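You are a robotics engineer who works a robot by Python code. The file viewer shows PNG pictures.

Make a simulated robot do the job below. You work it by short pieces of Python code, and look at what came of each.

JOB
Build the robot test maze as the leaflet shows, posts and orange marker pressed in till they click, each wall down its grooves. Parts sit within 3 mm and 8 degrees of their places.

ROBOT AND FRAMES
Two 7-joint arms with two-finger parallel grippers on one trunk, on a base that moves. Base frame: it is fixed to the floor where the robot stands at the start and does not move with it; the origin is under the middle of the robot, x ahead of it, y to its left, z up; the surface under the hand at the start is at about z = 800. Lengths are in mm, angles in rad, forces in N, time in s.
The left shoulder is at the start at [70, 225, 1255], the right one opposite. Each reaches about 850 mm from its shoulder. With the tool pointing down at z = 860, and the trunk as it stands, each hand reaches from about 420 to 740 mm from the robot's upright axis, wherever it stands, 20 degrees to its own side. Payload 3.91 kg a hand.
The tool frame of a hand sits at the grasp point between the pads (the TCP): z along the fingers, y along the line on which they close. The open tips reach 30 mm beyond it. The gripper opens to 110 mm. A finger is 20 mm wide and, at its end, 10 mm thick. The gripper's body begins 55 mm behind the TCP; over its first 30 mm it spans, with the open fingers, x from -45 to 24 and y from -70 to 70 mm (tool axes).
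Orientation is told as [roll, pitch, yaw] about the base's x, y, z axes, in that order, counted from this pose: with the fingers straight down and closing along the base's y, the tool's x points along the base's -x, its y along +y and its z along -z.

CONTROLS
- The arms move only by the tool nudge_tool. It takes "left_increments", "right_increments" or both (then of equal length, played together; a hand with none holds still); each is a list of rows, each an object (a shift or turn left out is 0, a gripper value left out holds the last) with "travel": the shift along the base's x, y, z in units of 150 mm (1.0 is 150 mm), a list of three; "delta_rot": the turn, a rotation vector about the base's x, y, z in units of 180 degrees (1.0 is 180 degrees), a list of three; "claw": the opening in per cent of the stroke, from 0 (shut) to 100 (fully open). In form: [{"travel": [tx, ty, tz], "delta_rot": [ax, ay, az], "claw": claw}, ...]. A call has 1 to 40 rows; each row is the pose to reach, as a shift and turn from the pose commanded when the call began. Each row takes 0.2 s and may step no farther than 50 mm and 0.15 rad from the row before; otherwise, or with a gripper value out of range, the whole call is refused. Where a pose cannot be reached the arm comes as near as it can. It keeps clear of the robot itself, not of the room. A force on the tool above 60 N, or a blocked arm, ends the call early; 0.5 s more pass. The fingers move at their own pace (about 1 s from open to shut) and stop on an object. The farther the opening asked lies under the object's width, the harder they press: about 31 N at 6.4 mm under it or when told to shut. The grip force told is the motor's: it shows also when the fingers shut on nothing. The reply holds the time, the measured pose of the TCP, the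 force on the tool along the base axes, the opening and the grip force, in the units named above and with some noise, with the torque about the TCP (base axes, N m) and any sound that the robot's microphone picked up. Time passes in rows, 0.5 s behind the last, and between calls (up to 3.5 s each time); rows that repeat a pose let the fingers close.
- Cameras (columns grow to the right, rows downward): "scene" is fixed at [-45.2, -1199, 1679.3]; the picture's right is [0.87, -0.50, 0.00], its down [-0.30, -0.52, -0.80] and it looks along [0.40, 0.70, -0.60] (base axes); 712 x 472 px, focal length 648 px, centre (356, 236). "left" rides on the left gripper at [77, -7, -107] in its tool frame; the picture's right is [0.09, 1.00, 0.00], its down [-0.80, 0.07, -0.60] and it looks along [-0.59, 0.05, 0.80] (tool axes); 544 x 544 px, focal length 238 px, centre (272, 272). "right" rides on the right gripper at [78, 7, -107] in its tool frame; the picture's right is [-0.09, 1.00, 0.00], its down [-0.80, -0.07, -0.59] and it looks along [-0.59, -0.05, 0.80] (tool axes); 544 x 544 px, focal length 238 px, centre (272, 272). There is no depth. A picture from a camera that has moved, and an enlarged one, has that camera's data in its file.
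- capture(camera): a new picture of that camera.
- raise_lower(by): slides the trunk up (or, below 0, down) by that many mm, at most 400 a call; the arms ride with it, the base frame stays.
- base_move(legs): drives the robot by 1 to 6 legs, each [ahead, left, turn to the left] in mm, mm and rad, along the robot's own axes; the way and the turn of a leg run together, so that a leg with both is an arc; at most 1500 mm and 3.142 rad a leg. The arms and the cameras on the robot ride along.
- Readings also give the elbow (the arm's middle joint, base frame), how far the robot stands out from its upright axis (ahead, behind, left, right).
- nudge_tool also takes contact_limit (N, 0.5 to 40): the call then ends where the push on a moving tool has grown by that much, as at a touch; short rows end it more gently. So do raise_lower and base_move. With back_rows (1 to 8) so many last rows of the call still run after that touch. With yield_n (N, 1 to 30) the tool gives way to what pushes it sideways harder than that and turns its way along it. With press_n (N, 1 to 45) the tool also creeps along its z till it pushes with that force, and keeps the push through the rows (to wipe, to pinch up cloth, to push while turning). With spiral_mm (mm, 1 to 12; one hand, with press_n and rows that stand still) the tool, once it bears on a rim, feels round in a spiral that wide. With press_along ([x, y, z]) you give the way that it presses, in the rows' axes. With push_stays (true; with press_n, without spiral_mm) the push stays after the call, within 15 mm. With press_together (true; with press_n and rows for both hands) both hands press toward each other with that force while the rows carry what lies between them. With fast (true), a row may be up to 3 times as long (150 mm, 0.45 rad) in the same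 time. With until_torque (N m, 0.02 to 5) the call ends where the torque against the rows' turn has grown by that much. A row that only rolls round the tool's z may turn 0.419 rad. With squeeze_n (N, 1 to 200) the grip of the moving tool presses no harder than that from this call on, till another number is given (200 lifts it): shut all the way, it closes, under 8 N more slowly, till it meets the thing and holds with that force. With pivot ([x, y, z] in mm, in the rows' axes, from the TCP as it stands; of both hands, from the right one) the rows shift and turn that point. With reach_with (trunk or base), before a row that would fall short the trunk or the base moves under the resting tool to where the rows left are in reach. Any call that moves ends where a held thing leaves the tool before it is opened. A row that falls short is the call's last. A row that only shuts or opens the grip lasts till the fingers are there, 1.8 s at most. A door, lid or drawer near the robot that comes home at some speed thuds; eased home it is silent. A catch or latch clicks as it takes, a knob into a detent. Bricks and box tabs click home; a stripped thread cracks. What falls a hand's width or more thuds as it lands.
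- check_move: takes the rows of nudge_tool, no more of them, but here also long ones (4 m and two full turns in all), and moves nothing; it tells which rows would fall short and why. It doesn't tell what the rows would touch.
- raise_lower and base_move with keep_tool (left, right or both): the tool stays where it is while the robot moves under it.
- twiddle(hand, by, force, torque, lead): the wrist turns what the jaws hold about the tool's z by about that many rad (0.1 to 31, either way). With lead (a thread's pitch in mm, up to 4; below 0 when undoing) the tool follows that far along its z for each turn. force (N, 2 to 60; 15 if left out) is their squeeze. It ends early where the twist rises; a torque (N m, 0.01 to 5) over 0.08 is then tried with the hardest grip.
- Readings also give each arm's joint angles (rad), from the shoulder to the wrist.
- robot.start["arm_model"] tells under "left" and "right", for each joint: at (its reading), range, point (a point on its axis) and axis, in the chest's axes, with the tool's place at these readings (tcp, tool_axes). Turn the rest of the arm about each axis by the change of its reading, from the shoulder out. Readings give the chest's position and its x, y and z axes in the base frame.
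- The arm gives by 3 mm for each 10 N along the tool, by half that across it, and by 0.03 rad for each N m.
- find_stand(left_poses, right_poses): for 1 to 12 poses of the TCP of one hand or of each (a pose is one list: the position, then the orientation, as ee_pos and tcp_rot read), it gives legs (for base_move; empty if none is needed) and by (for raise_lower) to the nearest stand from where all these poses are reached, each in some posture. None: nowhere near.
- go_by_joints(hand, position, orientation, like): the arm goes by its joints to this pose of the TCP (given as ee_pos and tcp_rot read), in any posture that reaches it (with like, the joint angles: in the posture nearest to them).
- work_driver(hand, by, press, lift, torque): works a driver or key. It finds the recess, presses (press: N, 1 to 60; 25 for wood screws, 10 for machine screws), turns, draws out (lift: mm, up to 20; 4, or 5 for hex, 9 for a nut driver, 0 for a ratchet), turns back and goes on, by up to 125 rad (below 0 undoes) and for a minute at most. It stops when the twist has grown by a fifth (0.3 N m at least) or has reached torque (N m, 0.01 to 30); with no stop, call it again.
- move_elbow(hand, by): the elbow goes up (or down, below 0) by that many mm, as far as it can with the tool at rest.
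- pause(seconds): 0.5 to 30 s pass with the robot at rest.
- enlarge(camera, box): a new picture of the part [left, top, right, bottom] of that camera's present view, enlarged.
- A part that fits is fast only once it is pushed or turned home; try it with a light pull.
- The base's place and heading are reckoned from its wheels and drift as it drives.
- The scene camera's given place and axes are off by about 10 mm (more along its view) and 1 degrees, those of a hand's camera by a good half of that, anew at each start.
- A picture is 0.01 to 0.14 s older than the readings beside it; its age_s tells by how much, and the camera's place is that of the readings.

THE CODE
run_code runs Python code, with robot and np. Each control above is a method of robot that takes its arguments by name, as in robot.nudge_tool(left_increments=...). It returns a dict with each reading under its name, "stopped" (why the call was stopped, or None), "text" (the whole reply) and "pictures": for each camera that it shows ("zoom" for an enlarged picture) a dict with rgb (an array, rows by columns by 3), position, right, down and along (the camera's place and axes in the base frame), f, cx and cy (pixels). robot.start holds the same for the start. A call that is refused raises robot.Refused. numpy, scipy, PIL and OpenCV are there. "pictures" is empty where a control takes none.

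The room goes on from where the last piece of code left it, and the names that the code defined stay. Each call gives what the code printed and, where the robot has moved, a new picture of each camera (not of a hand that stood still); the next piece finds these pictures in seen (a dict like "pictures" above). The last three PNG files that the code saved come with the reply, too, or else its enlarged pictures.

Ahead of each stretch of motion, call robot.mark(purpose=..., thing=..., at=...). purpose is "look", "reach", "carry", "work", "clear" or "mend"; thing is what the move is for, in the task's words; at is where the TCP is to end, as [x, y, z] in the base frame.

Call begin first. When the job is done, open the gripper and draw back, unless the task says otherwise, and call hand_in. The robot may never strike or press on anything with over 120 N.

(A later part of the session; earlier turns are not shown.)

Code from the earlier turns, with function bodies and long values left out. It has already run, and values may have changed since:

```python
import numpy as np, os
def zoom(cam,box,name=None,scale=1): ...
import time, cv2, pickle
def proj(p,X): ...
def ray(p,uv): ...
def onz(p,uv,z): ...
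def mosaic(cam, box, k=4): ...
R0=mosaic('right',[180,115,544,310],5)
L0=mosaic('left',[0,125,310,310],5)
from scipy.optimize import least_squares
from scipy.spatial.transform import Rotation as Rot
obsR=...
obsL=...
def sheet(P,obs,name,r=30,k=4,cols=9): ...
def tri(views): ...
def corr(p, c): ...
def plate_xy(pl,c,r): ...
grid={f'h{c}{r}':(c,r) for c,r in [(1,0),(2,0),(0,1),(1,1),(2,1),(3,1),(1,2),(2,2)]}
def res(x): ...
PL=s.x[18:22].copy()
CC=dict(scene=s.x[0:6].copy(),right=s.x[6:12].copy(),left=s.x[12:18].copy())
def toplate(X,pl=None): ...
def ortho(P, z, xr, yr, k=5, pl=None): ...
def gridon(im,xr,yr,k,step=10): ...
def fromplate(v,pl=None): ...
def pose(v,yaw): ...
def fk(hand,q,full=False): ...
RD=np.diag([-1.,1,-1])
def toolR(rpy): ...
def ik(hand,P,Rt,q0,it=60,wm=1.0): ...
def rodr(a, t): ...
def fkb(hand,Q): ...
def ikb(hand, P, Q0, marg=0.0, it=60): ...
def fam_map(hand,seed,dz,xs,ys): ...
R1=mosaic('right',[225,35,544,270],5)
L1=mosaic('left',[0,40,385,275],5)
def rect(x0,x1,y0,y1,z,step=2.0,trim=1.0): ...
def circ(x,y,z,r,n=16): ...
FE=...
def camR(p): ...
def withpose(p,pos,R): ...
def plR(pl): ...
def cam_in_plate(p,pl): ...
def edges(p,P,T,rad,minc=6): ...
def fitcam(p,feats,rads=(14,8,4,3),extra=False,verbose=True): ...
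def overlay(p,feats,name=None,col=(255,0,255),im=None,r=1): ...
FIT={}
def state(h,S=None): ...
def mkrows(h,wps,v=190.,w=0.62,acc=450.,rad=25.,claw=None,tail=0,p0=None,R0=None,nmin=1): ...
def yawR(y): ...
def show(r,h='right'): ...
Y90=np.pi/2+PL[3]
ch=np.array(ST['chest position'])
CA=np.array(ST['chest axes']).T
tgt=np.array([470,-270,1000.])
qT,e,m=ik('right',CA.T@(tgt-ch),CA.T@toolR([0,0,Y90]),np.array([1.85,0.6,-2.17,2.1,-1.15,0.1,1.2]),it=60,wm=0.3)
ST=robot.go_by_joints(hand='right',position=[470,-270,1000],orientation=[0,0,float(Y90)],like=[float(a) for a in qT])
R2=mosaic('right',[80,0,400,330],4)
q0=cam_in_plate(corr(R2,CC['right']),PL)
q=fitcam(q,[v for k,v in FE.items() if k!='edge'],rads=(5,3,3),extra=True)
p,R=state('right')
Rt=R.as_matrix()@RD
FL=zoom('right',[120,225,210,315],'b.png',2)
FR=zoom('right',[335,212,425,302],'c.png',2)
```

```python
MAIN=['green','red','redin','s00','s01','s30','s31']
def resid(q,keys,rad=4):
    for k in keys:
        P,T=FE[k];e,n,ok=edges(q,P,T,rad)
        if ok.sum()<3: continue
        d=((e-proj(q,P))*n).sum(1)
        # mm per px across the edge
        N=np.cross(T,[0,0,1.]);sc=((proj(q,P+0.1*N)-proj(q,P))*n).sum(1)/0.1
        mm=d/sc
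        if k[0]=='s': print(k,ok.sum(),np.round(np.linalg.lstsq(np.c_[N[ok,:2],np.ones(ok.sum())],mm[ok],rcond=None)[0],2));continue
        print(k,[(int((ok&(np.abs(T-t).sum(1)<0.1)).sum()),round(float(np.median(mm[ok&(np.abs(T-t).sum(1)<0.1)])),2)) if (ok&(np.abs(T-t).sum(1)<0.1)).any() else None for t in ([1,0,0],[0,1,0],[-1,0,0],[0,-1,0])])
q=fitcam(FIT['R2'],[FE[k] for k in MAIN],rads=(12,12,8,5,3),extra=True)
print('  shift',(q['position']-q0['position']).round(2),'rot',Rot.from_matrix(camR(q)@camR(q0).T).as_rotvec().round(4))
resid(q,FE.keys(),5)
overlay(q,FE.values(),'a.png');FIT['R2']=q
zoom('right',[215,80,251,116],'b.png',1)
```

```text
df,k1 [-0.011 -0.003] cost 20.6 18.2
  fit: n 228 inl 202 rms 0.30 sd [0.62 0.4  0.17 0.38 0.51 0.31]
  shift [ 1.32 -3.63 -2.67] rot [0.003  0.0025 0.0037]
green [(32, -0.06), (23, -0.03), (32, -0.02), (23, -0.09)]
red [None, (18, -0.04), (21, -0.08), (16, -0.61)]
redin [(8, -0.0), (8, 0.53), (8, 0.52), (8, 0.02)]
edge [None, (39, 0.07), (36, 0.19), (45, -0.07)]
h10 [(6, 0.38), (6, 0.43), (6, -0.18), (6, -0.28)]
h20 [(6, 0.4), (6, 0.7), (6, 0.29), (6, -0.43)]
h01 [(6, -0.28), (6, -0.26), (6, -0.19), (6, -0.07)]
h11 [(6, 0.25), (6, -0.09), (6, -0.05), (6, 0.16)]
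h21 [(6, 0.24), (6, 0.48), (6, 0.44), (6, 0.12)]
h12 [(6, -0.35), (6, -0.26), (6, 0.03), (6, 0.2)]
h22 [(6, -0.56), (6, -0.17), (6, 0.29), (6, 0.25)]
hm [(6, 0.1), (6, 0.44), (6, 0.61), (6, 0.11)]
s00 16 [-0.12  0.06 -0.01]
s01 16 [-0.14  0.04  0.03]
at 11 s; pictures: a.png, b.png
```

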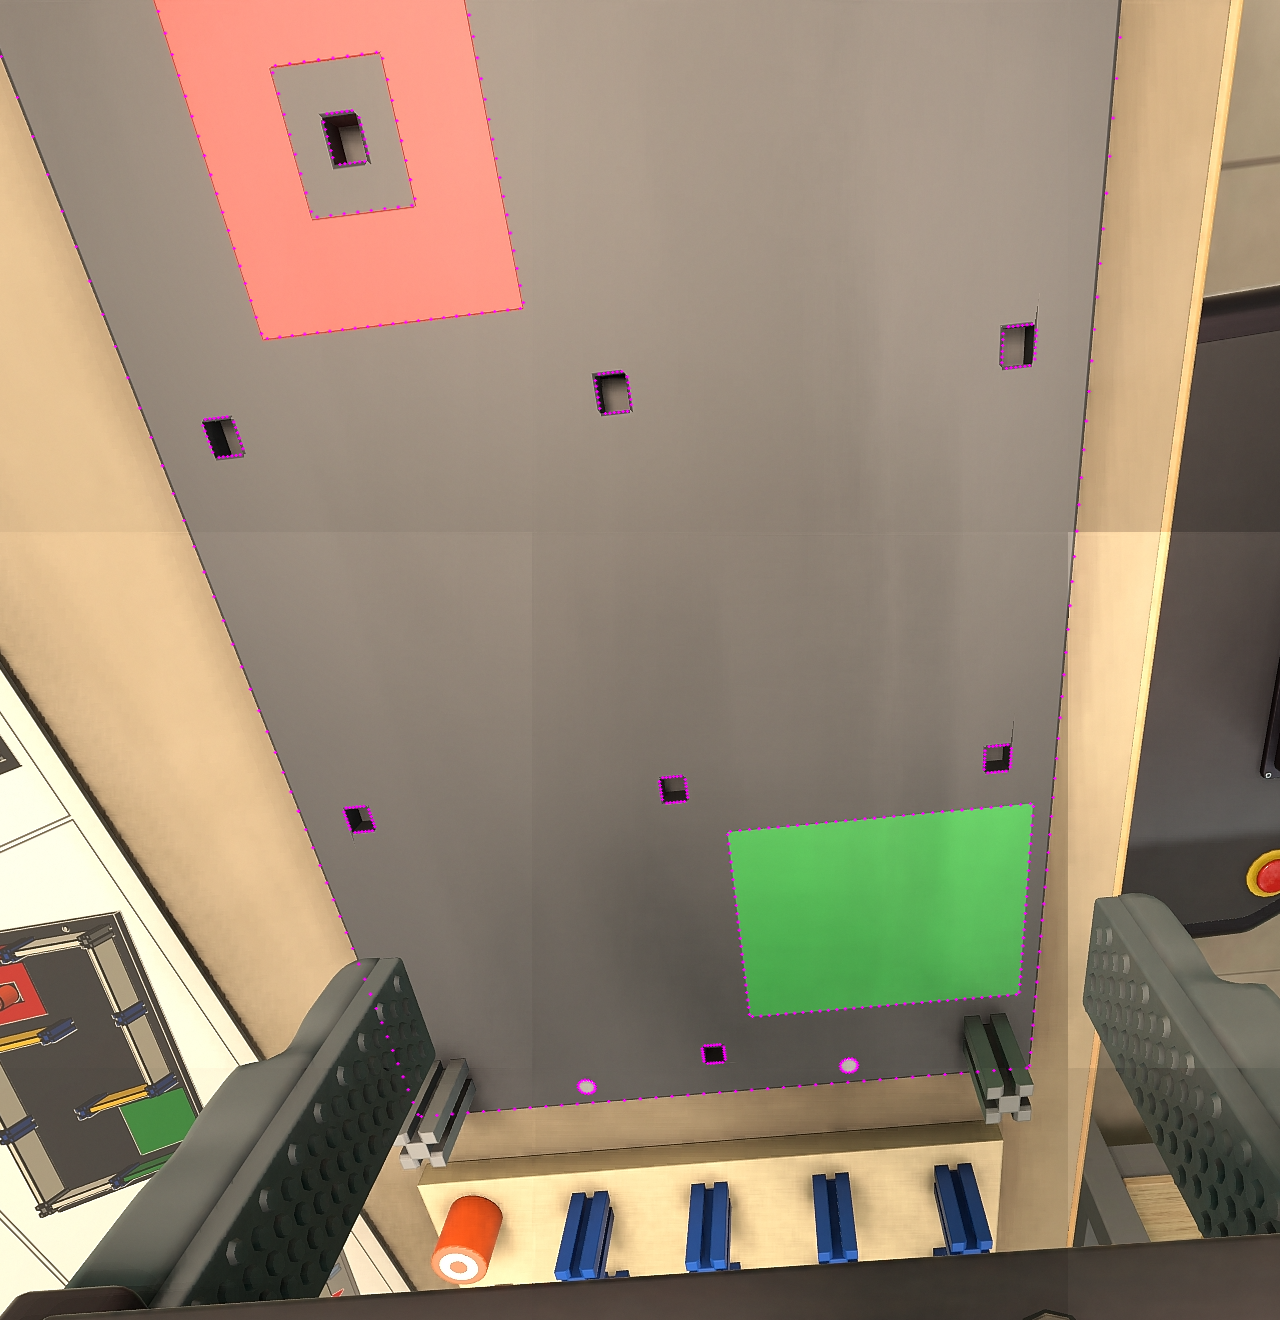

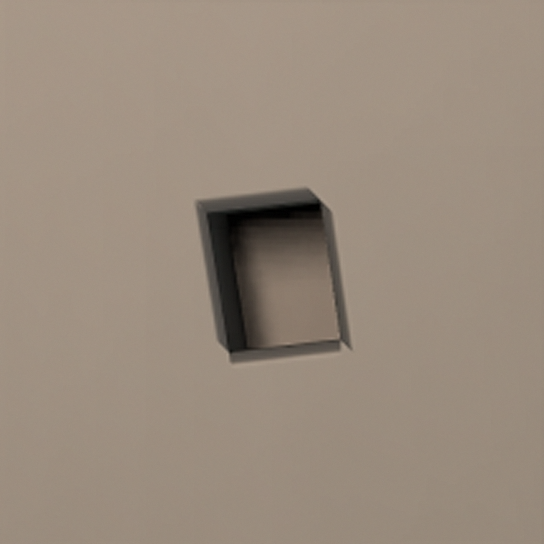

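```python
FE['red']=rect(118.25,181.75,-281.75,-218.25,0.1,3);FE['redin']=rect(137.75,162.25,-262.25,-237.75,0.1,3)
for n,(c,r_) in grid.items(): FE[n]=rect(100*r_-4.15,100*r_+4.15,-100*c-4.15,-100*c+4.15,0,2.0,1.5)
def fitcam(p,feats,rads=(14,8,4,3),verbose=True,fs=1.2,prior=0.02,priorR=0.02):
    P=np.concatenate([f[0] for f in feats]);T=np.concatenate([f[1] for f in feats])
    q=p;x=np.zeros(6)
    for rad in rads:
        e,n,ok=edges(q,P,T,rad); p['sm']=q['sm']
        def rs(x):
            uv=proj(corr(p,np.r_[x[:3],x[3:6]/300]),P[ok])
            return ((uv-e[ok])*n[ok]).sum(1)
        f_=max(fs,rad/5)
        def rr(x):
            r=rs(x);return np.r_[np.sign(r)*f_*np.sqrt(np.log1p((r/f_)**2)),x[:3]*prior,x[3:]*priorR]
        s=least_squares(rr,x);x=s.x
        q=corr(p,np.r_[x[:3],x[3:6]/300])
    r=rs(x);inl=np.abs(r)<2
    q['cov']=np.linalg.inv(s.jac.T@s.jac)
    if verbose: print('  fit: n',ok.sum(),'inl',inl.sum(),'rms %.2f'%np.sqrt(np.mean(r[inl]**2)),'sd',np.sqrt(np.diag(q['cov'])).round(2))
    return q
ALL=[k for k in FE if k!='edge']
RAW={'R0':R0,'R1':R1,'R2':R2,'L0':L0,'L1':L1}
for nm in RAW:
    print(nm);FIT[nm]=fitcam(FIT[nm],[FE[k] for k in ALL],rads=(6,5,4))
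    resid(FIT[nm],['green','red','redin','s00','s01','s30','s31'],5)
def handeye(views,prior=True,verbose=True):
    # unknown: camera correction (6), plate pose (4)
    def rs(x):
        r=[]
        for nm in views:
            q=cam_in_plate(corr(RAW[nm],x[:6]),x[6:10]);F=FIT[nm];Rf=camR(F)
            d=np.r_[Rf.T@(q['position']-F['position']),Rot.from_matrix(Rf.T@camR(q)).as_rotvec()*300]
            C=F['cov']*1.0+np.diag([0.25**2]*3+[0.3**2]*3)
            r+=list(np.linalg.solve(np.linalg.cholesky(C),d))
        return np.r_[r,x[:3]/3.5,x[3:6]/0.007]
    s=least_squares(rs,np.r_[CC['right'],PL],x_scale=np.r_[1,1,1,.003,.003,.003,1,1,1,.003])
    if verbose: print('cam',s.x[:6].round(4),'plate',s.x[6:].round(4),'\n sd',np.sqrt(np.diag(np.linalg.inv(s.jac.T@s.jac))).round(4),'\n res',s.fun[:-6].reshape(-1,6).round(1))
    return s.x
x=handeye(['R1','R2']);x2=handeye(['R0','R1','R2'])
```

```text
R0
  fit: n 418 inl 416 rms 0.49 sd [0.43 0.57 0.33 0.34 0.27 0.12]
green [(32, -0.07), (23, -0.01), (32, 0.02), (23, -0.1)]
red [(21, 0.15), (21, 0.27), (21, 0.23), (21, 0.04)]
redin [(8, -0.13), (8, -0.1), (8, -0.14), (8, -0.19)]
s00 16 [-0.05 -0.01  0.02]
s01 16 [-0.13 -0.07  0.04]
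s30 16 [ 0.1  -0.05 -0.08]
s31 16 [ 0.05 -0.04 -0.05]
R1
  fit: n 399 inl 392 rms 0.70 sd [0.29 0.4  0.42 0.27 0.21 0.11]
green [(32, -0.09), (23, -0.03), (20, 0.0), (16, -0.05)]
red [(21, 0.08), (21, 0.29), (21, 0.26), (21, 0.18)]
redin [(8, -0.23), (8, -0.12), (8, -0.11), (8, -0.21)]
s01 16 [-0.12 -0.13  0.05]
s30 16 [ 0.05  0.   -0.07]
s31 16 [ 0.01 -0.   -0.06]
R2
  fit: n 357 inl 349 rms 0.60 sd [0.35 0.26 0.11 0.25 0.28 0.19]
green [(32, -0.13), (23, -0.07), (32, 0.01), (23, -0.06)]
red [None, (18, 0.04), (21, -0.02), (16, -0.04)]
redin [(8, 0.03), (8, 0.05), (8, 0.05), (8, 0.05)]
s00 16 [-0.07  0.07 -0.01]
s01 16 [-0.01  0.05  0.03]
L0
  fit: n 420 inl 416 rms 0.61 sd [0.24 0.39 0.33 0.25 0.19 0.1 ]
green [(32, -0.06), (23, -0.05), (31, -0.14), (23, -0.08)]
red [(21, 0.23), (21, 0.33), (21, 0.22), (21, 0.26)]
redin [(8, -0.27), (8, -0.19), (8, -0.27), (8, -0.27)]
s00 16 [-0.05  0.05 -0.  ]
s01 16 [0.17 0.17 0.01]
s30 16 [-0.06 -0.02  0.03]
s31 16 [-0.09  0.17  0.01]
L1
  fit: n 434 inl 431 rms 0.52 sd [0.28 0.41 0.24 0.3  0.18 0.12]
green [(32, -0.04), (23, -0.06), (32, -0.09), (23, -0.02)]
red [(21, 0.18), (21, 0.21), (21, 0.07), (21, 0.15)]
redin [(8, -0.14), (8, -0.19), (8, -0.23), (8, -0.14)]
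s00 16 [ 0.03  0.09 -0.02]
s01 16 [ 0.26  0.15 -0.04]
s30 16 [-0.02 -0.02 -0.03]
s31 16 [-0.14  0.18 -0.03]
cam [3.0644e+00 7.5600e-02 5.8000e-02 2.4000e-03 3.9000e-03 4.6000e-03] plate [ 4.011218e+02 -1.463967e+02  8.139588e+02 -3.750000e-02] 
 sd [7.8490e-01 2.2057e+00 2.8698e+00 9.0000e-04 4.0000e-03 5.4000e-03
 1.9524e+00 6.6070e-01 3.5069e+00 6.7000e-03] 
 res [[-0.1 -0.4 -0.2 -0.6  0.4 -0.3]
 [ 0.1  0.3  0.2  0.6 -0.5  0.2]]
cam [ 2.6369e+00 -4.2160e-01 -3.0850e-01  1.8000e-03  2.2000e-03  7.3000e-03] plate [ 4.020468e+02 -1.468739e+02  8.135582e+02 -4.060000e-02] 
 sd [3.6630e-01 2.1174e+00 2.8344e+00 8.0000e-04 1.9000e-03 2.6000e-03
 8.0690e-01 4.0020e-01 3.5051e+00 3.1000e-03] 
 res [[-1.3 -1.   2.5  1.  -0.6 -0.4]
 [ 0.2 -0.4 -1.2 -0.9  1.  -0. ]
 [ 0.   0.9 -1.2 -0.1 -0.4  0.2]]
at 11 s; pictures: none, as the robot has not moved
```

```python
# nominal mount in the tool frame (mean of readings)
MN=np.array([78.0,6.9,-107.2]);MR=np.array([[-0.0877,0.9961,0.0004],[-0.8019,-0.0703,-0.5933],[-0.5910,-0.0523,0.8050]]).T
u,_,vt=np.linalg.svd(MR);MR=u@vt
def cam_in_tool(p,c): return corr(withpose(p,MN,MR),c)
tips=[(FL,(730/2,172/2),(10,-55,30)),(FL,(835/2,472/2),(-10,-55,30)),(FR,(229/2,153/2),(10,55,30)),(FR,(189/2,478/2),(-10,55,30))]
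for c in (np.zeros(6),x[:6],x2[:6]):
    print([onz(cam_in_tool(P_,c),np.array(uv),30).round(1) for P_,uv,_ in tips])
obs2={'L1':dict(b00=(1657,415),b01=(1609,617),b02=(1571,787),b03=(1539,932),b10=(1831,440),b11=(1771,638),b12=(1719,805),b13=(1674,948),mk=(1504,1041),th=(1616,1014),p00=(1393,329),p02=(1316,1016),p30=(120,143),p32=(417,922)),
 'L0':obsL,'R0':obsR,'R1':dict(p30=(684,162),p32=(590,887),p02=(1439,843)),'R2':dict(mk=(459,1267),p00=(1009,1103),p02=(424,1149))}
for n in ['b00','b01','b02','b03','b10','b11','b12','b13','mk','th','p00','p02','p30','p32']:
    vs=[(FIT[k],o[n]) for k,o in obs2.items() if n in o];X=tri(vs)
    print(n,X.round(1),len(vs),[round(float(np.linalg.norm(proj(p,X)-uv)),1) for p,uv in vs], onz(FIT['L1'],np.array(obs2['L1'][n],float),44 if n[0] in 'bp' else X[2]).round(1))
```

```text
[array([  8.8, -59. ,  30. ]), array([-10.8, -59.2,  30. ]), array([ 9.4, 52.2, 30. ]), array([-10.3,  52.2,  30. ])]
[array([  9.1, -55. ,  30. ]), array([-10.4, -55.1,  30. ]), array([ 9.1, 56. , 30. ]), array([-10.5,  56. ,  30. ])]
[array([  9.8, -55.6,  30. ]), array([ -9.7, -55.8,  30. ]), array([ 9.5, 55.5, 30. ]), array([-10.2,  55.4,  30. ])]
b00 [ 9.5 71.3 44.2] 3 [1.5, 0.5, 1.6] [ 9.8 71.5 44. ]
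b01 [59.6 70.9 43.2] 3 [1.5, 1.7, 2.9] [59.8 70.9 44. ]
b02 [109.8  71.3  42.4] 3 [1.5, 2.4, 3.5] [109.7  71.1  44. ]
b03 [159.7  71.5  42. ] 3 [2.0, 2.7, 4.0] [159.4  71.5  44. ]
b10 [  9.6 118.8  44.9] 2 [1.0, 0.8] [  9.8 119.4  44. ]
b11 [ 59.6 119.1  43.6] 3 [2.1, 1.4, 2.2] [ 59.9 119.5  44. ]
b12 [109.9 119.2  42.2] 3 [2.4, 2.4, 3.9] [109.9 119.1  44. ]
b13 [160.  118.9  41.6] 3 [3.2, 2.6, 5.1] [160.  118.6  44. ]
mk [209.7  71.   30.6] 4 [1.7, 0.3, 1.6, 0.4] [210.3  70.9  30.6]
th [210.7 119.4  -0.5] 3 [1.1, 0.6, 0.7] [211.  119.8  -0.5]
p00 [-0.2 -0.2 43.5] 4 [0.6, 0.3, 1.2, 0.7] [-0.3 -0.3 44. ]
p02 [199.5  -0.   43.7] 5 [1.7, 1.6, 1.0, 0.5, 4.5] [200.   -0.2  44. ]
p30 [-1.0e-01 -3.0e+02  4.4e+01] 3 [0.2, 0.6, 0.6] [-1.0e-01 -3.0e+02  4.4e+01]
p32 [ 198.8 -300.    43.8] 4 [2.6, 1.2, 1.0, 1.5] [ 197.7 -299.2   44. ]
at 11 s; pictures: none, as the robot has not moved
```

```python
def handeye(views,verbose=True,drift=('R0',)):
    def rs(x):
        r=[]
        for nm in views:
            q=cam_in_plate(corr(RAW[nm],x[:6]),x[6:10]);F=FIT[nm];Rf=camR(F)
            d=np.r_[Rf.T@(q['position']-F['position']),Rot.from_matrix(Rf.T@camR(q)).as_rotvec()*300]
            C=F['cov']+np.diag([(1.5 if nm in drift else 0.25)**2]*3+[(0.6 if nm in drift else 0.3)**2]*3)
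            r+=list(np.linalg.solve(np.linalg.cholesky(C),d))
        for P_,uv,X in tips: r+=list((onz(cam_in_tool(P_,x[:6]),np.array(uv),30)[:2]-np.array(X[:2])*[0.985,1.009])/0.3)
        return np.r_[r,x[:3]/3.5,x[3:6]/0.007]
    s=least_squares(rs,np.r_[CC['right'],PL],x_scale=np.r_[1,1,1,.003,.003,.003,1,1,1,.003])
    np.set_printoptions(suppress=True,linewidth=160)
    if verbose: print('cam',s.x[:6].round(4),'plate',s.x[6:].round(4),'\n sd',np.sqrt(np.diag(np.linalg.inv(s.jac.T@s.jac))).round(4),'\n res',s.fun[:-14].reshape(-1,6).round(1),s.fun[-14:-6].round(1))
    return s.x
x=handeye(['R0','R1','R2']);CC['right']=x[:6];PL=x[6:]
Y90=np.pi/2+PL[3]
def go(wps,h='right',check=True,kw={},**k):
    global ST
    rows=mkrows(h,wps,**k)
    if check:
        c=robot.check_move(**{h+'_increments':rows})['text']
        if 'every row is in reach' not in c: raise Exception(c)
    ST=robot.nudge_tool(**{h+'_increments':rows},**kw);show(ST,h)
    return ST
B={'b00':(10,71.2),'b01':(60,71),'b02':(110,71.1),'b03':(160,71.2),'b10':(10,119.2),'b11':(60,119.3),'b12':(110,119.1),'b13':(160,118.9),'mk':(210,71)}
tg=fromplate((*B['b02'],94))
robot.mark(purpose='reach',thing='first blue post',at=[float(a) for a in fromplate((*B['b02'],46))])
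go([(fromplate((*B['b02'],125)),yawR(Y90)),(tg,None)],claw=32,rad=30);print(tg)
```

```text
cam [ 2.731  -0.4701 -0.0753  0.0022  0.0027  0.006 ] plate [ 401.671  -146.7746  813.6951   -0.0394] 
 sd [0.2069 0.186  0.3656 0.0008 0.0012 0.0013 0.4839 0.2752 0.3859 0.0016] 
 res [[-0.3 -0.5  0.8  0.4  0.2 -0.1]
 [ 0.1 -0.9 -0.4 -0.5  0.4 -0.4]
 [-0.1  0.2 -0.1  0.4 -0.8 -0. ]] [-0.1  0.5  0.6 -0.1 -0.6 -0.  -0.4 -0.1]
t 12.9 stopped None | pos [515.1, -79.3, 908.3] rot [-0.007, 0.001, 1.529] | F [-0.2, -0.7, -0.6] M [0.02, 0.0, -0.01] | open 32.3 0.2
   q [1.731, 0.103, -2.021, 1.684, -1.124, 0.101, 1.611] chest z 1254.9 ["right joints allow a turn about the tool's z of: [1.571, -4.887]"]
[514.38857812 -80.06663692 907.69509837]
at 13 s; pictures: scene, right
```

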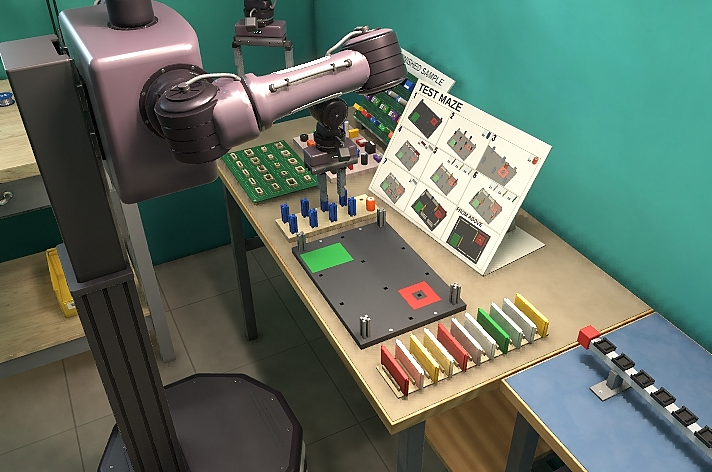

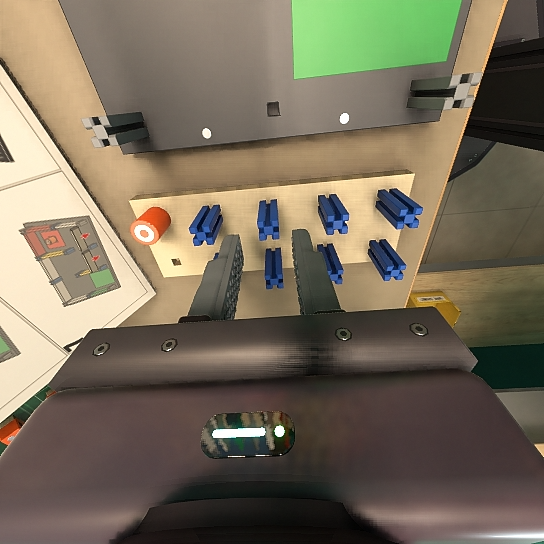

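```python
print({k:(v['position'],v.get('age_s')) for k,v in ST['pictures'].items()}, seen['right']['position'])
R3=mosaic('right',[70,0,490,300],3);RAW['R3']=R3;print(R3['position'])
p,R=state('right');Rt=R.as_matrix()@RD
print(Rt.T@(R3['position']-p),(Rt.T@camR(R3)).round(4).T)
def tcp_of(p):
    Rt=camR(p)@MR.T;return p['position']-Rt@MN,Rot.from_matrix(Rt@RD)
pp,RR=tcp_of(R3);print('tcp from cam',pp.round(2),RR.as_euler('xyz').round(4))
def postmodel(x,y,z0=0,h=44,a=7.6):
    P=[];T=[]
    for sx in (-1,1):
        for sy in (-1,1):
            for z in np.arange(z0+1,z0+h-1,3): P.append([x+sx*a,y+sy*a,z]);T.append([0,0,1])
    r=rect(x-3.5,x+3.5,y-3.5,y+3.5,z0+h,1.2,0.8)
    return np.r_[np.array(P,float),r[0]],np.r_[np.array(T,float),r[1]]
q0=cam_in_plate(corr(R3,CC['right']),PL)
feats=[FE[k] for k in ALL]+[postmodel(*B[k]) for k in B if k!='mk']+[postmodel(0,0),postmodel(200,0),circ(210,71,30.5,7.5,24)]
overlay(q0,feats+[FE['edge']],'a.png')
zoom('right',[223,185,313,275],'b.png',2)
```

```text
{} [ 503.9 -157.3 1014.4]
[ 503.9 -157.3 1014.4]
[  78.50592289    7.18871515 -106.07446651] [[-0.0867  0.9962 -0.0002]
 [-0.8016 -0.0699 -0.5938]
 [-0.5915 -0.0514  0.8046]]
tcp from cam [514.67 -79.72 907.22] [-0.0065  0.0004  1.5299]
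at 13 s; pictures: a.png, b.png
```

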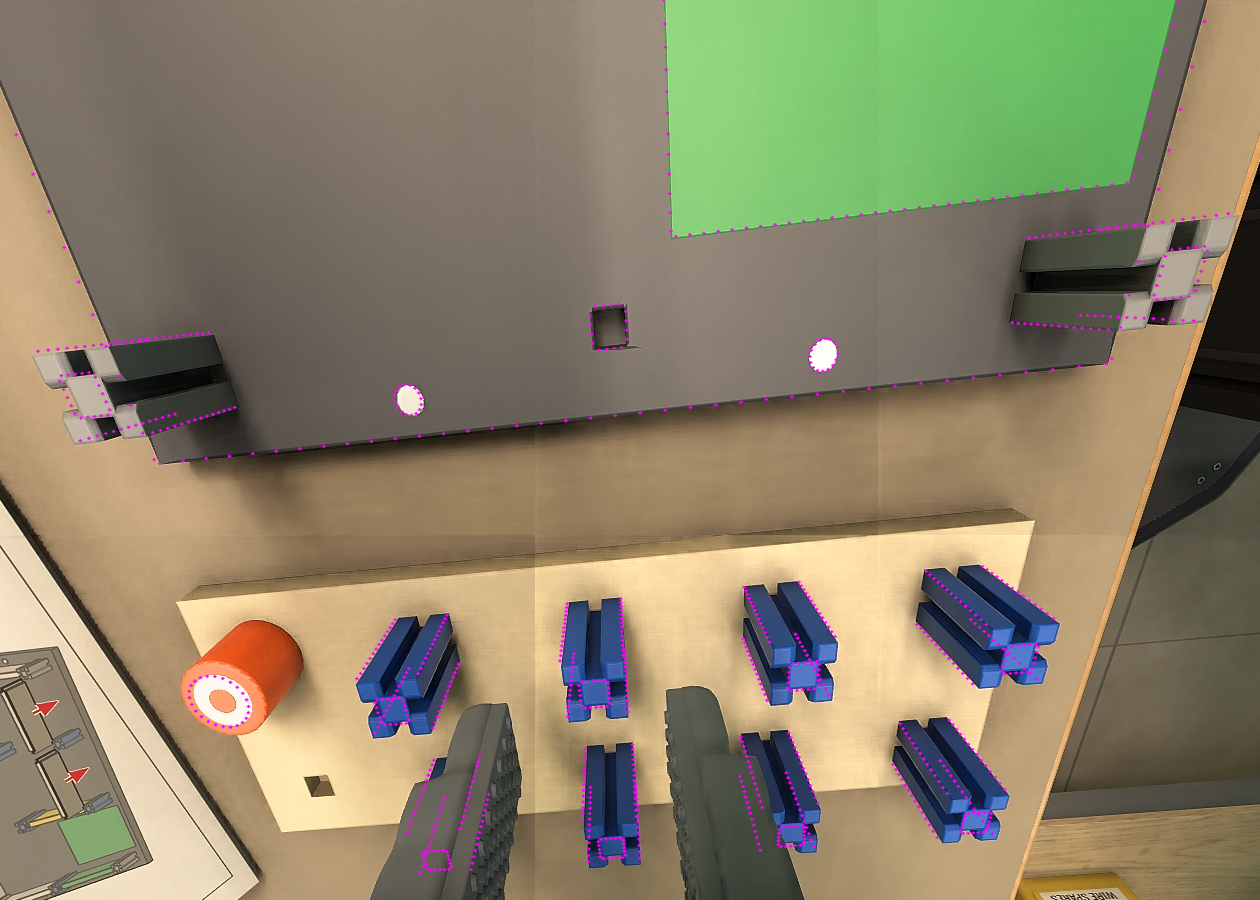

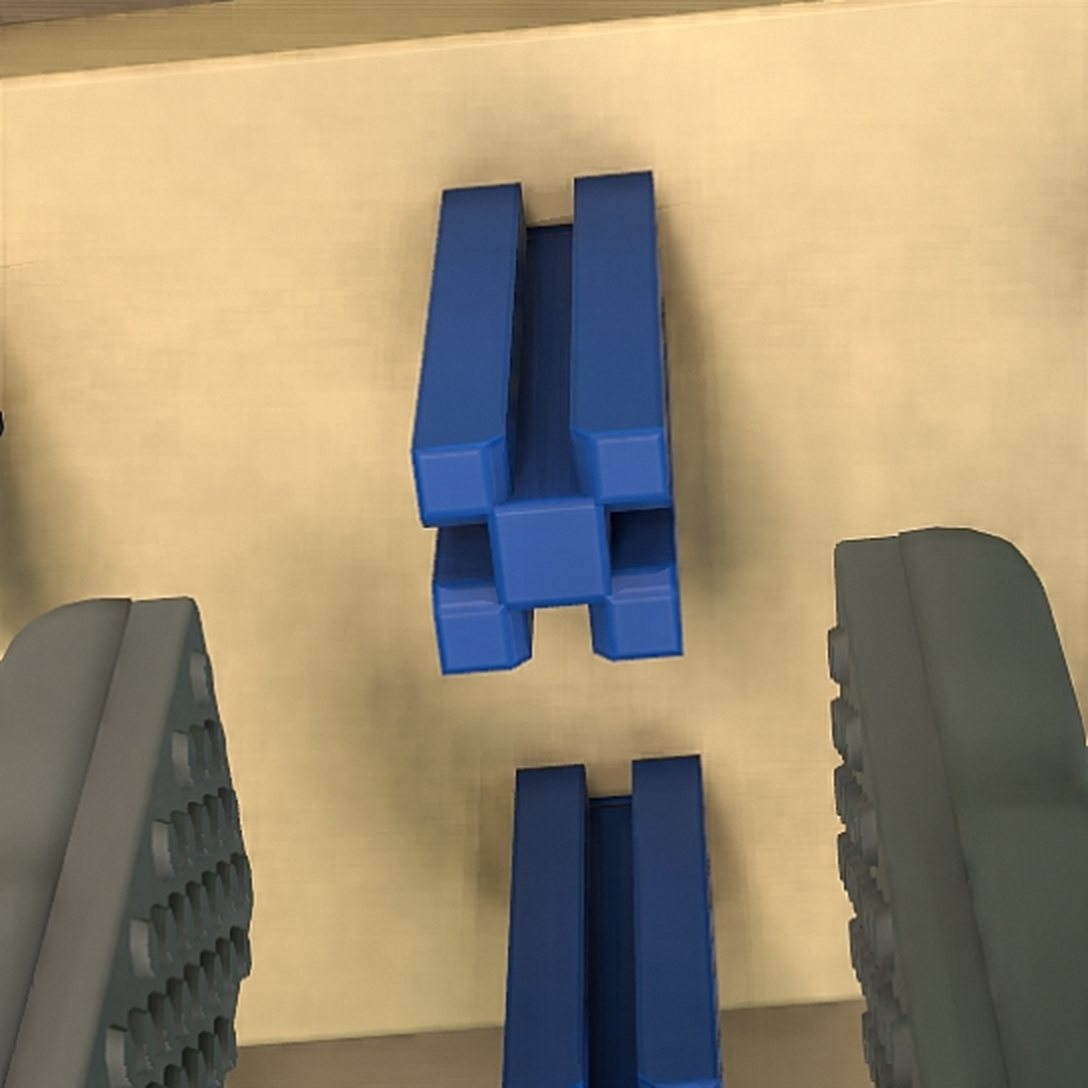

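```python
def postfeat(x,y,cam,h=44,a=7.5):
    # silhouette edges seen from cam, and the core's top square
    c=cam['position'];cs=[(x+sx*a,y+sy*a) for sx in (-1,1) for sy in (-1,1)]
    d0=np.array([x-c[0],y-c[1]])
    if np.linalg.norm(d0)<25: return rect(x-3.5,x+3.5,y-3.5,y+3.5,h,1.5,1)
    ang=[np.arctan2(d0[0]*(q[1]-c[1])-d0[1]*(q[0]-c[0]),d0@(np.array(q)-c[:2])) for q in cs]
    P=[[*cs[i],z] for i in (np.argmin(ang),np.argmax(ang)) for z in np.arange(3,h-2,3.)]
    r=rect(x-3.5,x+3.5,y-3.5,y+3.5,h,1.5,1)
    return np.r_[np.array(P),r[0]],np.r_[np.tile([0,0,1.],(len(P),1)),r[1]]
q=fitcam(q0,[FE[k] for k in ALL]+[FE['edge'],postfeat(0,0,q0),postfeat(200,0,q0)],rads=(8,6,4));FIT['R3']=q
print('  shift',(q['position']-q0['position']).round(2),'rot',Rot.from_matrix(camR(q)@camR(q0).T).as_rotvec().round(4))
resid(q,['green','edge','s00','s01','h01'],5)
def fitxy(q,fun,x0,rads=(8,5,3),nz=2):
    x=np.array(x0,float)
    for rad in rads:
        P,T=fun(x);e,n,ok=edges(q,P,T,rad);xc=x.copy()
        s=least_squares(lambda d:np.r_[((proj(q,P[ok]+np.r_[d,0,0][:3])-e[ok])*n[ok]).sum(1),0.3*d],np.zeros(len(x)),loss='cauchy',f_scale=1.2);x=xc+s.x
    return x,int((np.abs(s.fun)<1.5).sum()),len(P)
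for k in ('b00','b01','b02','b03','b10','b12'):
    print(k,B[k],fitxy(q,lambda x:postfeat(x[0],x[1],q),B[k]))
print('mk',fitxy(q,lambda x:circ(x[0],x[1],30.3,7.5,24),B['mk']))
x=handeye(['R0','R1','R2','R3'])
```

```text
fit: n 243 inl 232 rms 0.92 sd [0.24 0.14 0.12 0.28 0.26 0.18]
  shift [ 0.72 -1.27  1.39] rot [ 0.0056  0.0022 -0.0009]
green [None, (12, -0.15), (32, -0.05), (9, -0.05)]
edge [None, (11, -0.04), (39, -0.36), (10, 0.06)]
s00 16 [ 0.04  0.19 -0.03]
s01 16 [ 0.09  0.08 -0.07]
h01 [(4, 0.06), (4, 0.26), (4, -0.41), (4, 0.05)]
b00 (10, 71.2) (array([ 9.82717727, 71.38060455]), 42, 42)
b01 (60, 71) (array([60.06466197, 71.31580732]), 41, 42)
b02 (110, 71.1) (array([110.22357756,  71.18957452]), 41, 42)
b03 (160, 71.2) (array([160.2485975 ,  71.16691299]), 41, 42)
b10 (10, 119.2) (array([  9.65121164, 119.82158839]), 41, 42)
b12 (110, 119.1) (array([110.25681306, 119.5106082 ]), 43, 42)
mk (array([210.32268868,  71.10310498]), 26, 24)
cam [ 2.6919 -0.7099 -0.3178  0.0008  0.0033  0.0056] plate [ 401.2694 -146.7665  813.2433   -0.0383] 
 sd [0.176  0.1709 0.3547 0.0007 0.0008 0.001  0.2629 0.2325 0.3539 0.0011] 
 res [[-0.3 -0.5  0.4 -0.2  0.2  0.2]
 [-0.  -0.9 -2.1 -1.2  0.8  0.2]
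 [-0.6  0.1 -2.4 -0.5 -1.1  0.4]
 [ 1.1  0.3  4.3  1.9 -0.8 -1.2]] [ 0.   0.4  0.5 -0.1 -0.2  0.4 -0.2  0.4]
at 13 s; pictures: none, as the robot has not moved
```

```python
EDG={}
def store(nm,feats,rad=4):
    P=np.concatenate([f[0] for f in feats]);T=np.concatenate([f[1] for f in feats])
    e,n,ok=edges(FIT[nm],P,T,rad);EDG[nm]=(P[ok],e[ok],n[ok])
for nm in ('R0','R1','R2','R3'):
    store(nm,[FE[k] for k in ALL]+[postfeat(x_,y_,FIT[nm]) for x_,y_ in ((0,0),(200,0),(0,-300),(200,-300))])
def projd(q,P,intr):
    uv=proj(q,P);c=np.array([q['cx'],q['cy']]);w=(uv-c)/q['f']
    return c+q['f']*w*(1+intr[0]+intr[1]*(w**2).sum(-1,keepdims=True))
def joint(views,sdi=(0.02,0.02),drift=('R0',),sp=0.25,sr=0.0007):
    def rs(x):
        r=[]
        for i,nm in enumerate(views):
            d=x[12+6*i:18+6*i];P,e,n=EDG[nm]
            q=cam_in_plate(corr(corr(RAW[nm],x[:6]),d),x[6:10])
            z=((projd(q,P,x[10:12])-e)*n).sum(1)
            r.append(np.sign(z)*1.2*np.sqrt(np.log1p((z/1.2)**2))*0.7)
            k=6 if nm in drift else 1
            r.append(d[:3]/(sp*k));r.append(d[3:]/(sr*(3 if k>1 else 1)))
        for P_,uv,X in tips: r.append((projd(cam_in_tool(P_,x[:6]),np.array(X)*[0.985,1.009,1],x[10:12])-uv)/2.5)
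        return np.concatenate(r+[x[:3]/3.5,x[3:6]/0.007,x[10:12]/np.array(sdi)])
    sc=np.r_[1,1,1,.003,.003,.003,1,1,1,.003,.003,.003,np.tile([1,1,1,.003,.003,.003],len(views))]
    s=least_squares(rs,np.r_[CC['right'],PL,0,0,np.zeros(6*len(views))],x_scale=sc)
    sd=np.sqrt(np.diag(np.linalg.inv(s.jac.T@s.jac)))
    print('cost %.1f'%s.cost,'cam',s.x[:6].round(4),'plate',s.x[6:10].round(4),'intr',s.x[10:12].round(4),'\n sd',sd[:12].round(4))
    for i,nm in enumerate(views): print('  ',nm,s.x[12+6*i:18+6*i].round(4))
    return s.x
xa=joint(['R0','R1','R2','R3'],sdi=(1e-5,1e-5));xb=joint(['R0','R1','R2','R3'],sdi=(0.02,1e-5));xc=joint(['R0','R1','R2','R3'])
```

```text
cost 156.0 cam [ 2.6967 -0.5853 -0.1949  0.0015  0.0031  0.0057] plate [ 401.4462 -146.8046  813.2655   -0.0385] intr [0. 0.] 
 sd [0.1734 0.1793 0.3335 0.0007 0.0008 0.0008 0.2491 0.2163 0.3528 0.001  0.     0.    ]
   R0 [ 0.4785  0.468  -0.9555 -0.0008 -0.0006 -0.0002]
   R1 [ 0.0297 -0.1053  0.3027  0.0003 -0.0004 -0.0002]
   R2 [ 0.124  -0.1415  0.46    0.0001  0.0008 -0.0002]
   R3 [-0.0418  0.2648 -0.7116 -0.0003 -0.0001  0.0006]
cost 154.6 cam [ 2.5727 -0.6162 -0.5025  0.0013  0.0037  0.0055] plate [ 401.4518 -146.7972  813.2519   -0.038 ] intr [0.0018 0.    ] 
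 sd [0.1859 0.1798 0.373  0.0007 0.0009 0.0009 0.2492 0.2165 0.3532 0.001  0.001  0.    ]
   R0 [ 0.3458  0.5046 -1.1053 -0.0007 -0.0004 -0.0002]
   R1 [ 0.0273 -0.1345  0.2964  0.0003 -0.0003 -0.0002]
   R2 [ 0.0736 -0.1637  0.3801  0.0001  0.0006 -0.0003]
   R3 [-0.0194  0.298  -0.6345 -0.0003 -0.0001  0.0007]
cost 153.7 cam [ 2.4598 -0.5477 -0.6087  0.0017  0.0043  0.0056] plate [ 401.4646 -146.682   813.0551   -0.038 ] intr [0.0028 0.0006] 
 sd [0.2014 0.1868 0.3812 0.0007 0.001  0.0009 0.2495 0.2327 0.3812 0.001  0.0012 0.0004]
   R0 [ 0.3924  0.4795 -1.3109 -0.0008 -0.0005 -0.0003]
   R1 [-0.0304 -0.0734  0.2197  0.0004 -0.0001 -0.0003]
   R2 [ 0.0667 -0.153   0.3772 -0.      0.0005 -0.0003]
   R3 [-0.0099  0.273  -0.5159 -0.0004 -0.0002  0.0008]
at 13 s; pictures: none, as the robot has not moved
```

```python
CC['right']=xa[:6];PL=xa[6:10];Y90=np.pi/2+PL[3]
def tcp_in_plate(q):
    m=cam_in_tool(q,CC['right']);Rt=camR(q)@camR(m).T
    return q['position']-Rt@m['position'],Rot.from_matrix(Rt@RD)
def state(h,S=None):
    if h=='right' and S is None: return tcp_of(robot.capture(camera='right')['pictures']['right'])
    S=ST if S is None else S
    return np.array(S[h+'_ee_pos'],float),Rot.from_euler('xyz',S[h+'_tcp_rot'])
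pp,RR=tcp_in_plate(FIT['R3']);print('seen',pp.round(2),RR.as_euler('xyz').round(4))
p,R=state('right');print('read',toplate(p).round(2),(yawR(-PL[3])*R).as_euler('xyz').round(4))
B.update(b00=(9.9,71.4),b01=(60,71.3),b02=(110.1,71.2),b03=(160.1,71.2),b10=(9.8,119.5),b11=(60,119.4),b12=(110.1,119.4),b13=(160.1,119.3),mk=(210.2,71.1))
rows=mkrows('right',[(fromplate((*B['b02'],46)),yawR(Y90))],v=120)
rows+=[dict(rows[-1]),dict(rows[-1],claw=0)]
ST=robot.nudge_tool(right_increments=rows);show(ST)
p,R=state('right');print('read',toplate(p).round(2),(yawR(-PL[3])*R).as_euler('xyz').round(4))
G1=zoom('right',[223,185,313,275],'b.png',2)
```

```text
seen [110.86  70.86  95.24] [-0.0043 -0.0045  1.5679]
read [110.56  71.39  93.95] [-0.0065  0.0004  1.5684]
t 14.7 stopped None | pos [513.0, -78.8, 858.7] rot [0.006, 0.002, 1.529] | F [0.2, -0.2, 1.0] M [0.02, 0.02, -0.03] | open 14.6 30.8
   q [1.649, 0.065, -2.096, 1.607, -1.049, 0.061, 1.58] chest z 1253.4 ["right joints allow a turn about the tool's z of: [1.571, -4.887]"]
read [110.18  71.94  46.55] [0.0044 0.002  1.567 ]
at 15 s; pictures: scene, right, b.png
```

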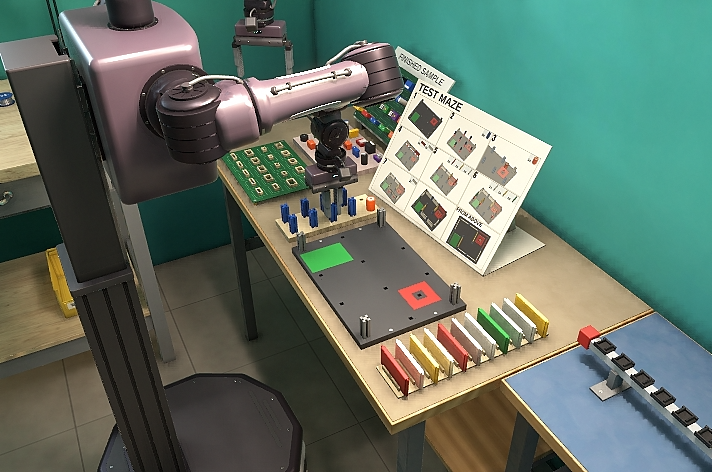

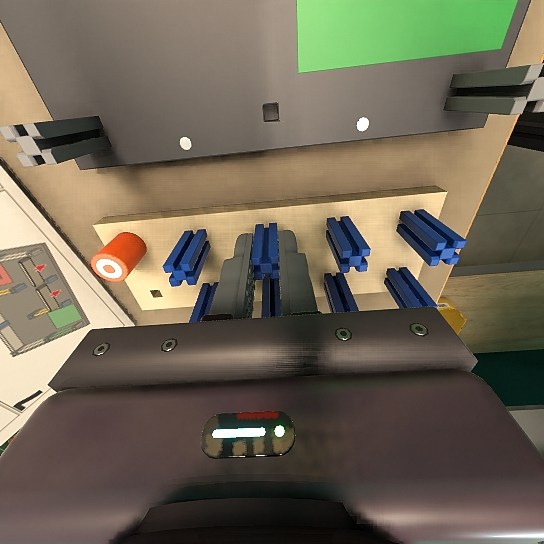

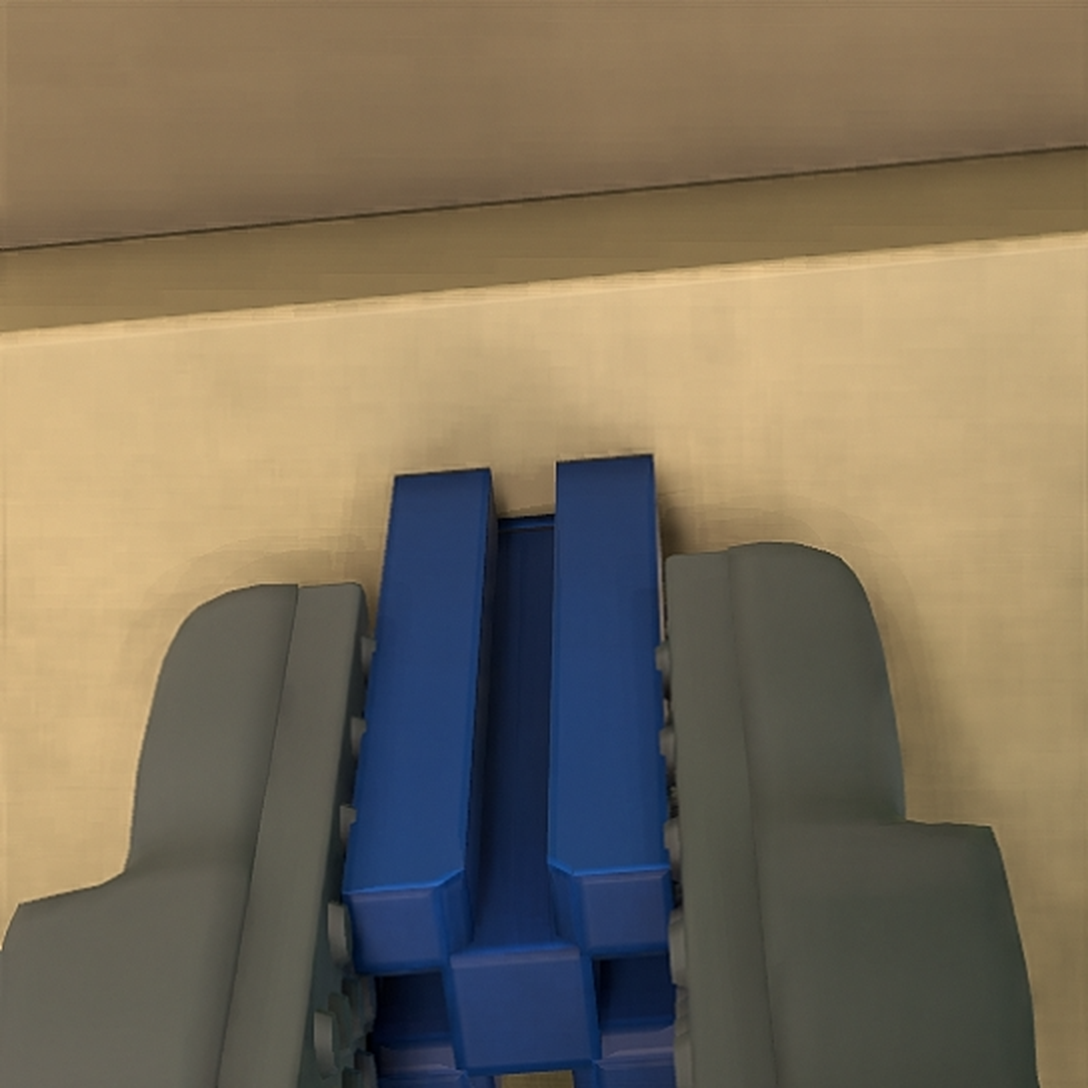

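```python
POSTS=[(0,0),(200,0),(0,-300),(200,-300)]   # standing on the plate
FILLED=set()
LOG=[]
# the part of the picture that the gripper hides, in base pixels, by opening
def hidden(q,P,opening,held=None):
    m=cam_in_tool(q,CC['right']);uv=proj(q,P);o=opening/2
    hid=np.zeros(len(P),bool)
    boxes=[(-11,11,o-0.5,o+12,8,31),(-11,11,-o-12,-o+0.5,8,31),(-11,11,o-0.5,o+18,-60,9),(-11,11,-o-18,-o+0.5,-60,9),(-45,25,-90,90,-70,-54)]
    if held: boxes.append(held)
    for b in boxes:
        C=np.array([[x,y,z] for x in b[:2] for y in b[2:4] for z in b[4:]],float)
        hull=cv2.convexHull(proj(m,C).astype(np.float32))
        hid|=np.array([cv2.pointPolygonTest(hull,(float(u),float(v)),True)>-4 for u,v in uv])
    return hid
BOXES=[]  # more things that stand on the plate (x0,x1,y0,y1,z0,z1)
def behind(c,P,boxes):
    hid=np.zeros(len(P),bool);d=P-c
    for b in boxes:
        lo=np.array(b[0::2],float);hi=np.array(b[1::2],float)
        t1=(lo-c)/(d+1e-9);t2=(hi-c)/(d+1e-9)
        tn=np.minimum(t1,t2).max(1);tf=np.maximum(t1,t2).min(1)
        hid|=(tn<tf)&(tn<1-2.0/np.linalg.norm(d,axis=1))&(tf>0)
    return hid
def pbox(x,y,m=0.8): return (x-7.5-m,x+7.5+m,y-7.5-m,y+7.5+m,0,44+m)
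def platefeats(q,held=None,tray=()):
    c=q['position'];out=[]
    pb=[pbox(*p) for p in POSTS]+[pbox(*B[k]) for k in tray]
    for k in FE:
        if k in FILLED or k=='edge': continue
        P,T=FE[k];h=behind(c,P,pb+BOXES);out.append((P[~h],T[~h]))
    for i,p in enumerate(POSTS+[B[k] for k in tray]):
        P,T=postfeat(*p,q);h=behind(c,P,pb[:i]+pb[i+1:]+BOXES);out.append((P[~h],T[~h]))
    P=np.concatenate([f[0] for f in out]);T=np.concatenate([f[1] for f in out])
    k=(P-c)@q['along']>20;P,T=P[k],T[k]
    h=hidden(q,P,ST['right_opening'],held)
    return P[~h],T[~h]
def look(held=None,tray=(),name='a.png',k=3,box=(0,0,544,330),rads=(9,6,4)):
    M=mosaic('right',list(box),k)
    q0=cam_in_plate(corr(M,CC['right']),PL)
    f=platefeats(q0,held,tray)
    q=fitcam(q0,[f],rads=rads,prior=0.7,priorR=0.5)
    pp,RR=tcp_in_plate(q);p,R=tcp_of(M)
    a=RR.as_euler('xyz');b=(yawR(-PL[3])*R).as_euler('xyz')
    print('  seen',pp.round(2),a.round(4),' read',toplate(p).round(2),b.round(4),' diff',(pp-toplate(p)).round(2),(a-b).round(4))
    LOG.append((M,q,ST))
    if name: overlay(q,[f],name)
    return q
HP=(-9,9,-8,8,0,60)
q=look(HP,tray=['b00','b01','b03','b10','b11','b13'])
def heldpost(G,x0=(0,0,46.),name=None):
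    # the held post in the tool frame: centre of its shoulder (x,y,z) and its lean about tool y
    m=cam_in_tool(G,CC['right'])
    def model(x):
        P=[];T=[]
        for y in np.r_[np.arange(-6.5,-2.4,0.7),np.arange(2.6,6.6,0.7)]: P.append([7.5,y,0]);T.append([0,1,0])
        for y in np.r_[np.arange(-6.5,-3.4,0.7),np.arange(3.6,6.6,0.7)]: P.append([7.5,y,-43.8]);T.append([0,1,0])
        for z in np.arange(-12,-0.5,1.):
            for y in (-7.5,7.5): P.append([7.5,y,z]);T.append([0,0,1])
        R=Rot.from_rotvec([0,x[3],0])
        return R.apply(np.array(P,float))+x[:3],R.apply(np.array(T,float))
    x=np.r_[x0,0.];xi=x.copy()
    for rad in (16,10,5):
        P,T=model(x);e,n,ok=edges(m,P,T,rad,minc=3)
        s=least_squares(lambda x:np.r_[((proj(m,model(x)[0])-e)*n).sum(1)[ok],(x[3])/0.003,(x[2]-xi[2])/0.5],x,loss='soft_l1',x_scale=[1,1,1,.02]);x=s.x
    if name: overlay(m,[model(x)],name)
    print('  held post',x.round(3),'rms %.2f'%np.sqrt(np.mean(s.fun**2)))
    return x
pp,RR=tcp_in_plate(q);Rt=RR.as_matrix()@RD
print('expected in hand',Rt.T@(np.r_[B['b02'],0]-pp),Rt.T@[0,0,-1])
hp=heldpost(G1,Rt.T@(np.r_[B['b02'],0]-pp),'b.png')
```

```text
fit: n 336 inl 319 rms 0.60 sd [0.11 0.08 0.05 0.19 0.17 0.1 ]
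  seen [109.79  71.43  47.25] [ 0.0049 -0.0035  1.5677]  read [110.18  71.94  46.55] [0.0044 0.002  1.567 ]  diff [-0.39 -0.52  0.7 ] [ 0.0006 -0.0055  0.0007]
expected in hand [ 0.39232278 -0.53878616 47.2447449 ] [ 0.00352735 -0.00493184  0.99998162]
  held post [ 0.706  0.145 46.309  0.003] rms 0.71
at 15 s; pictures: a.png, b.png
```

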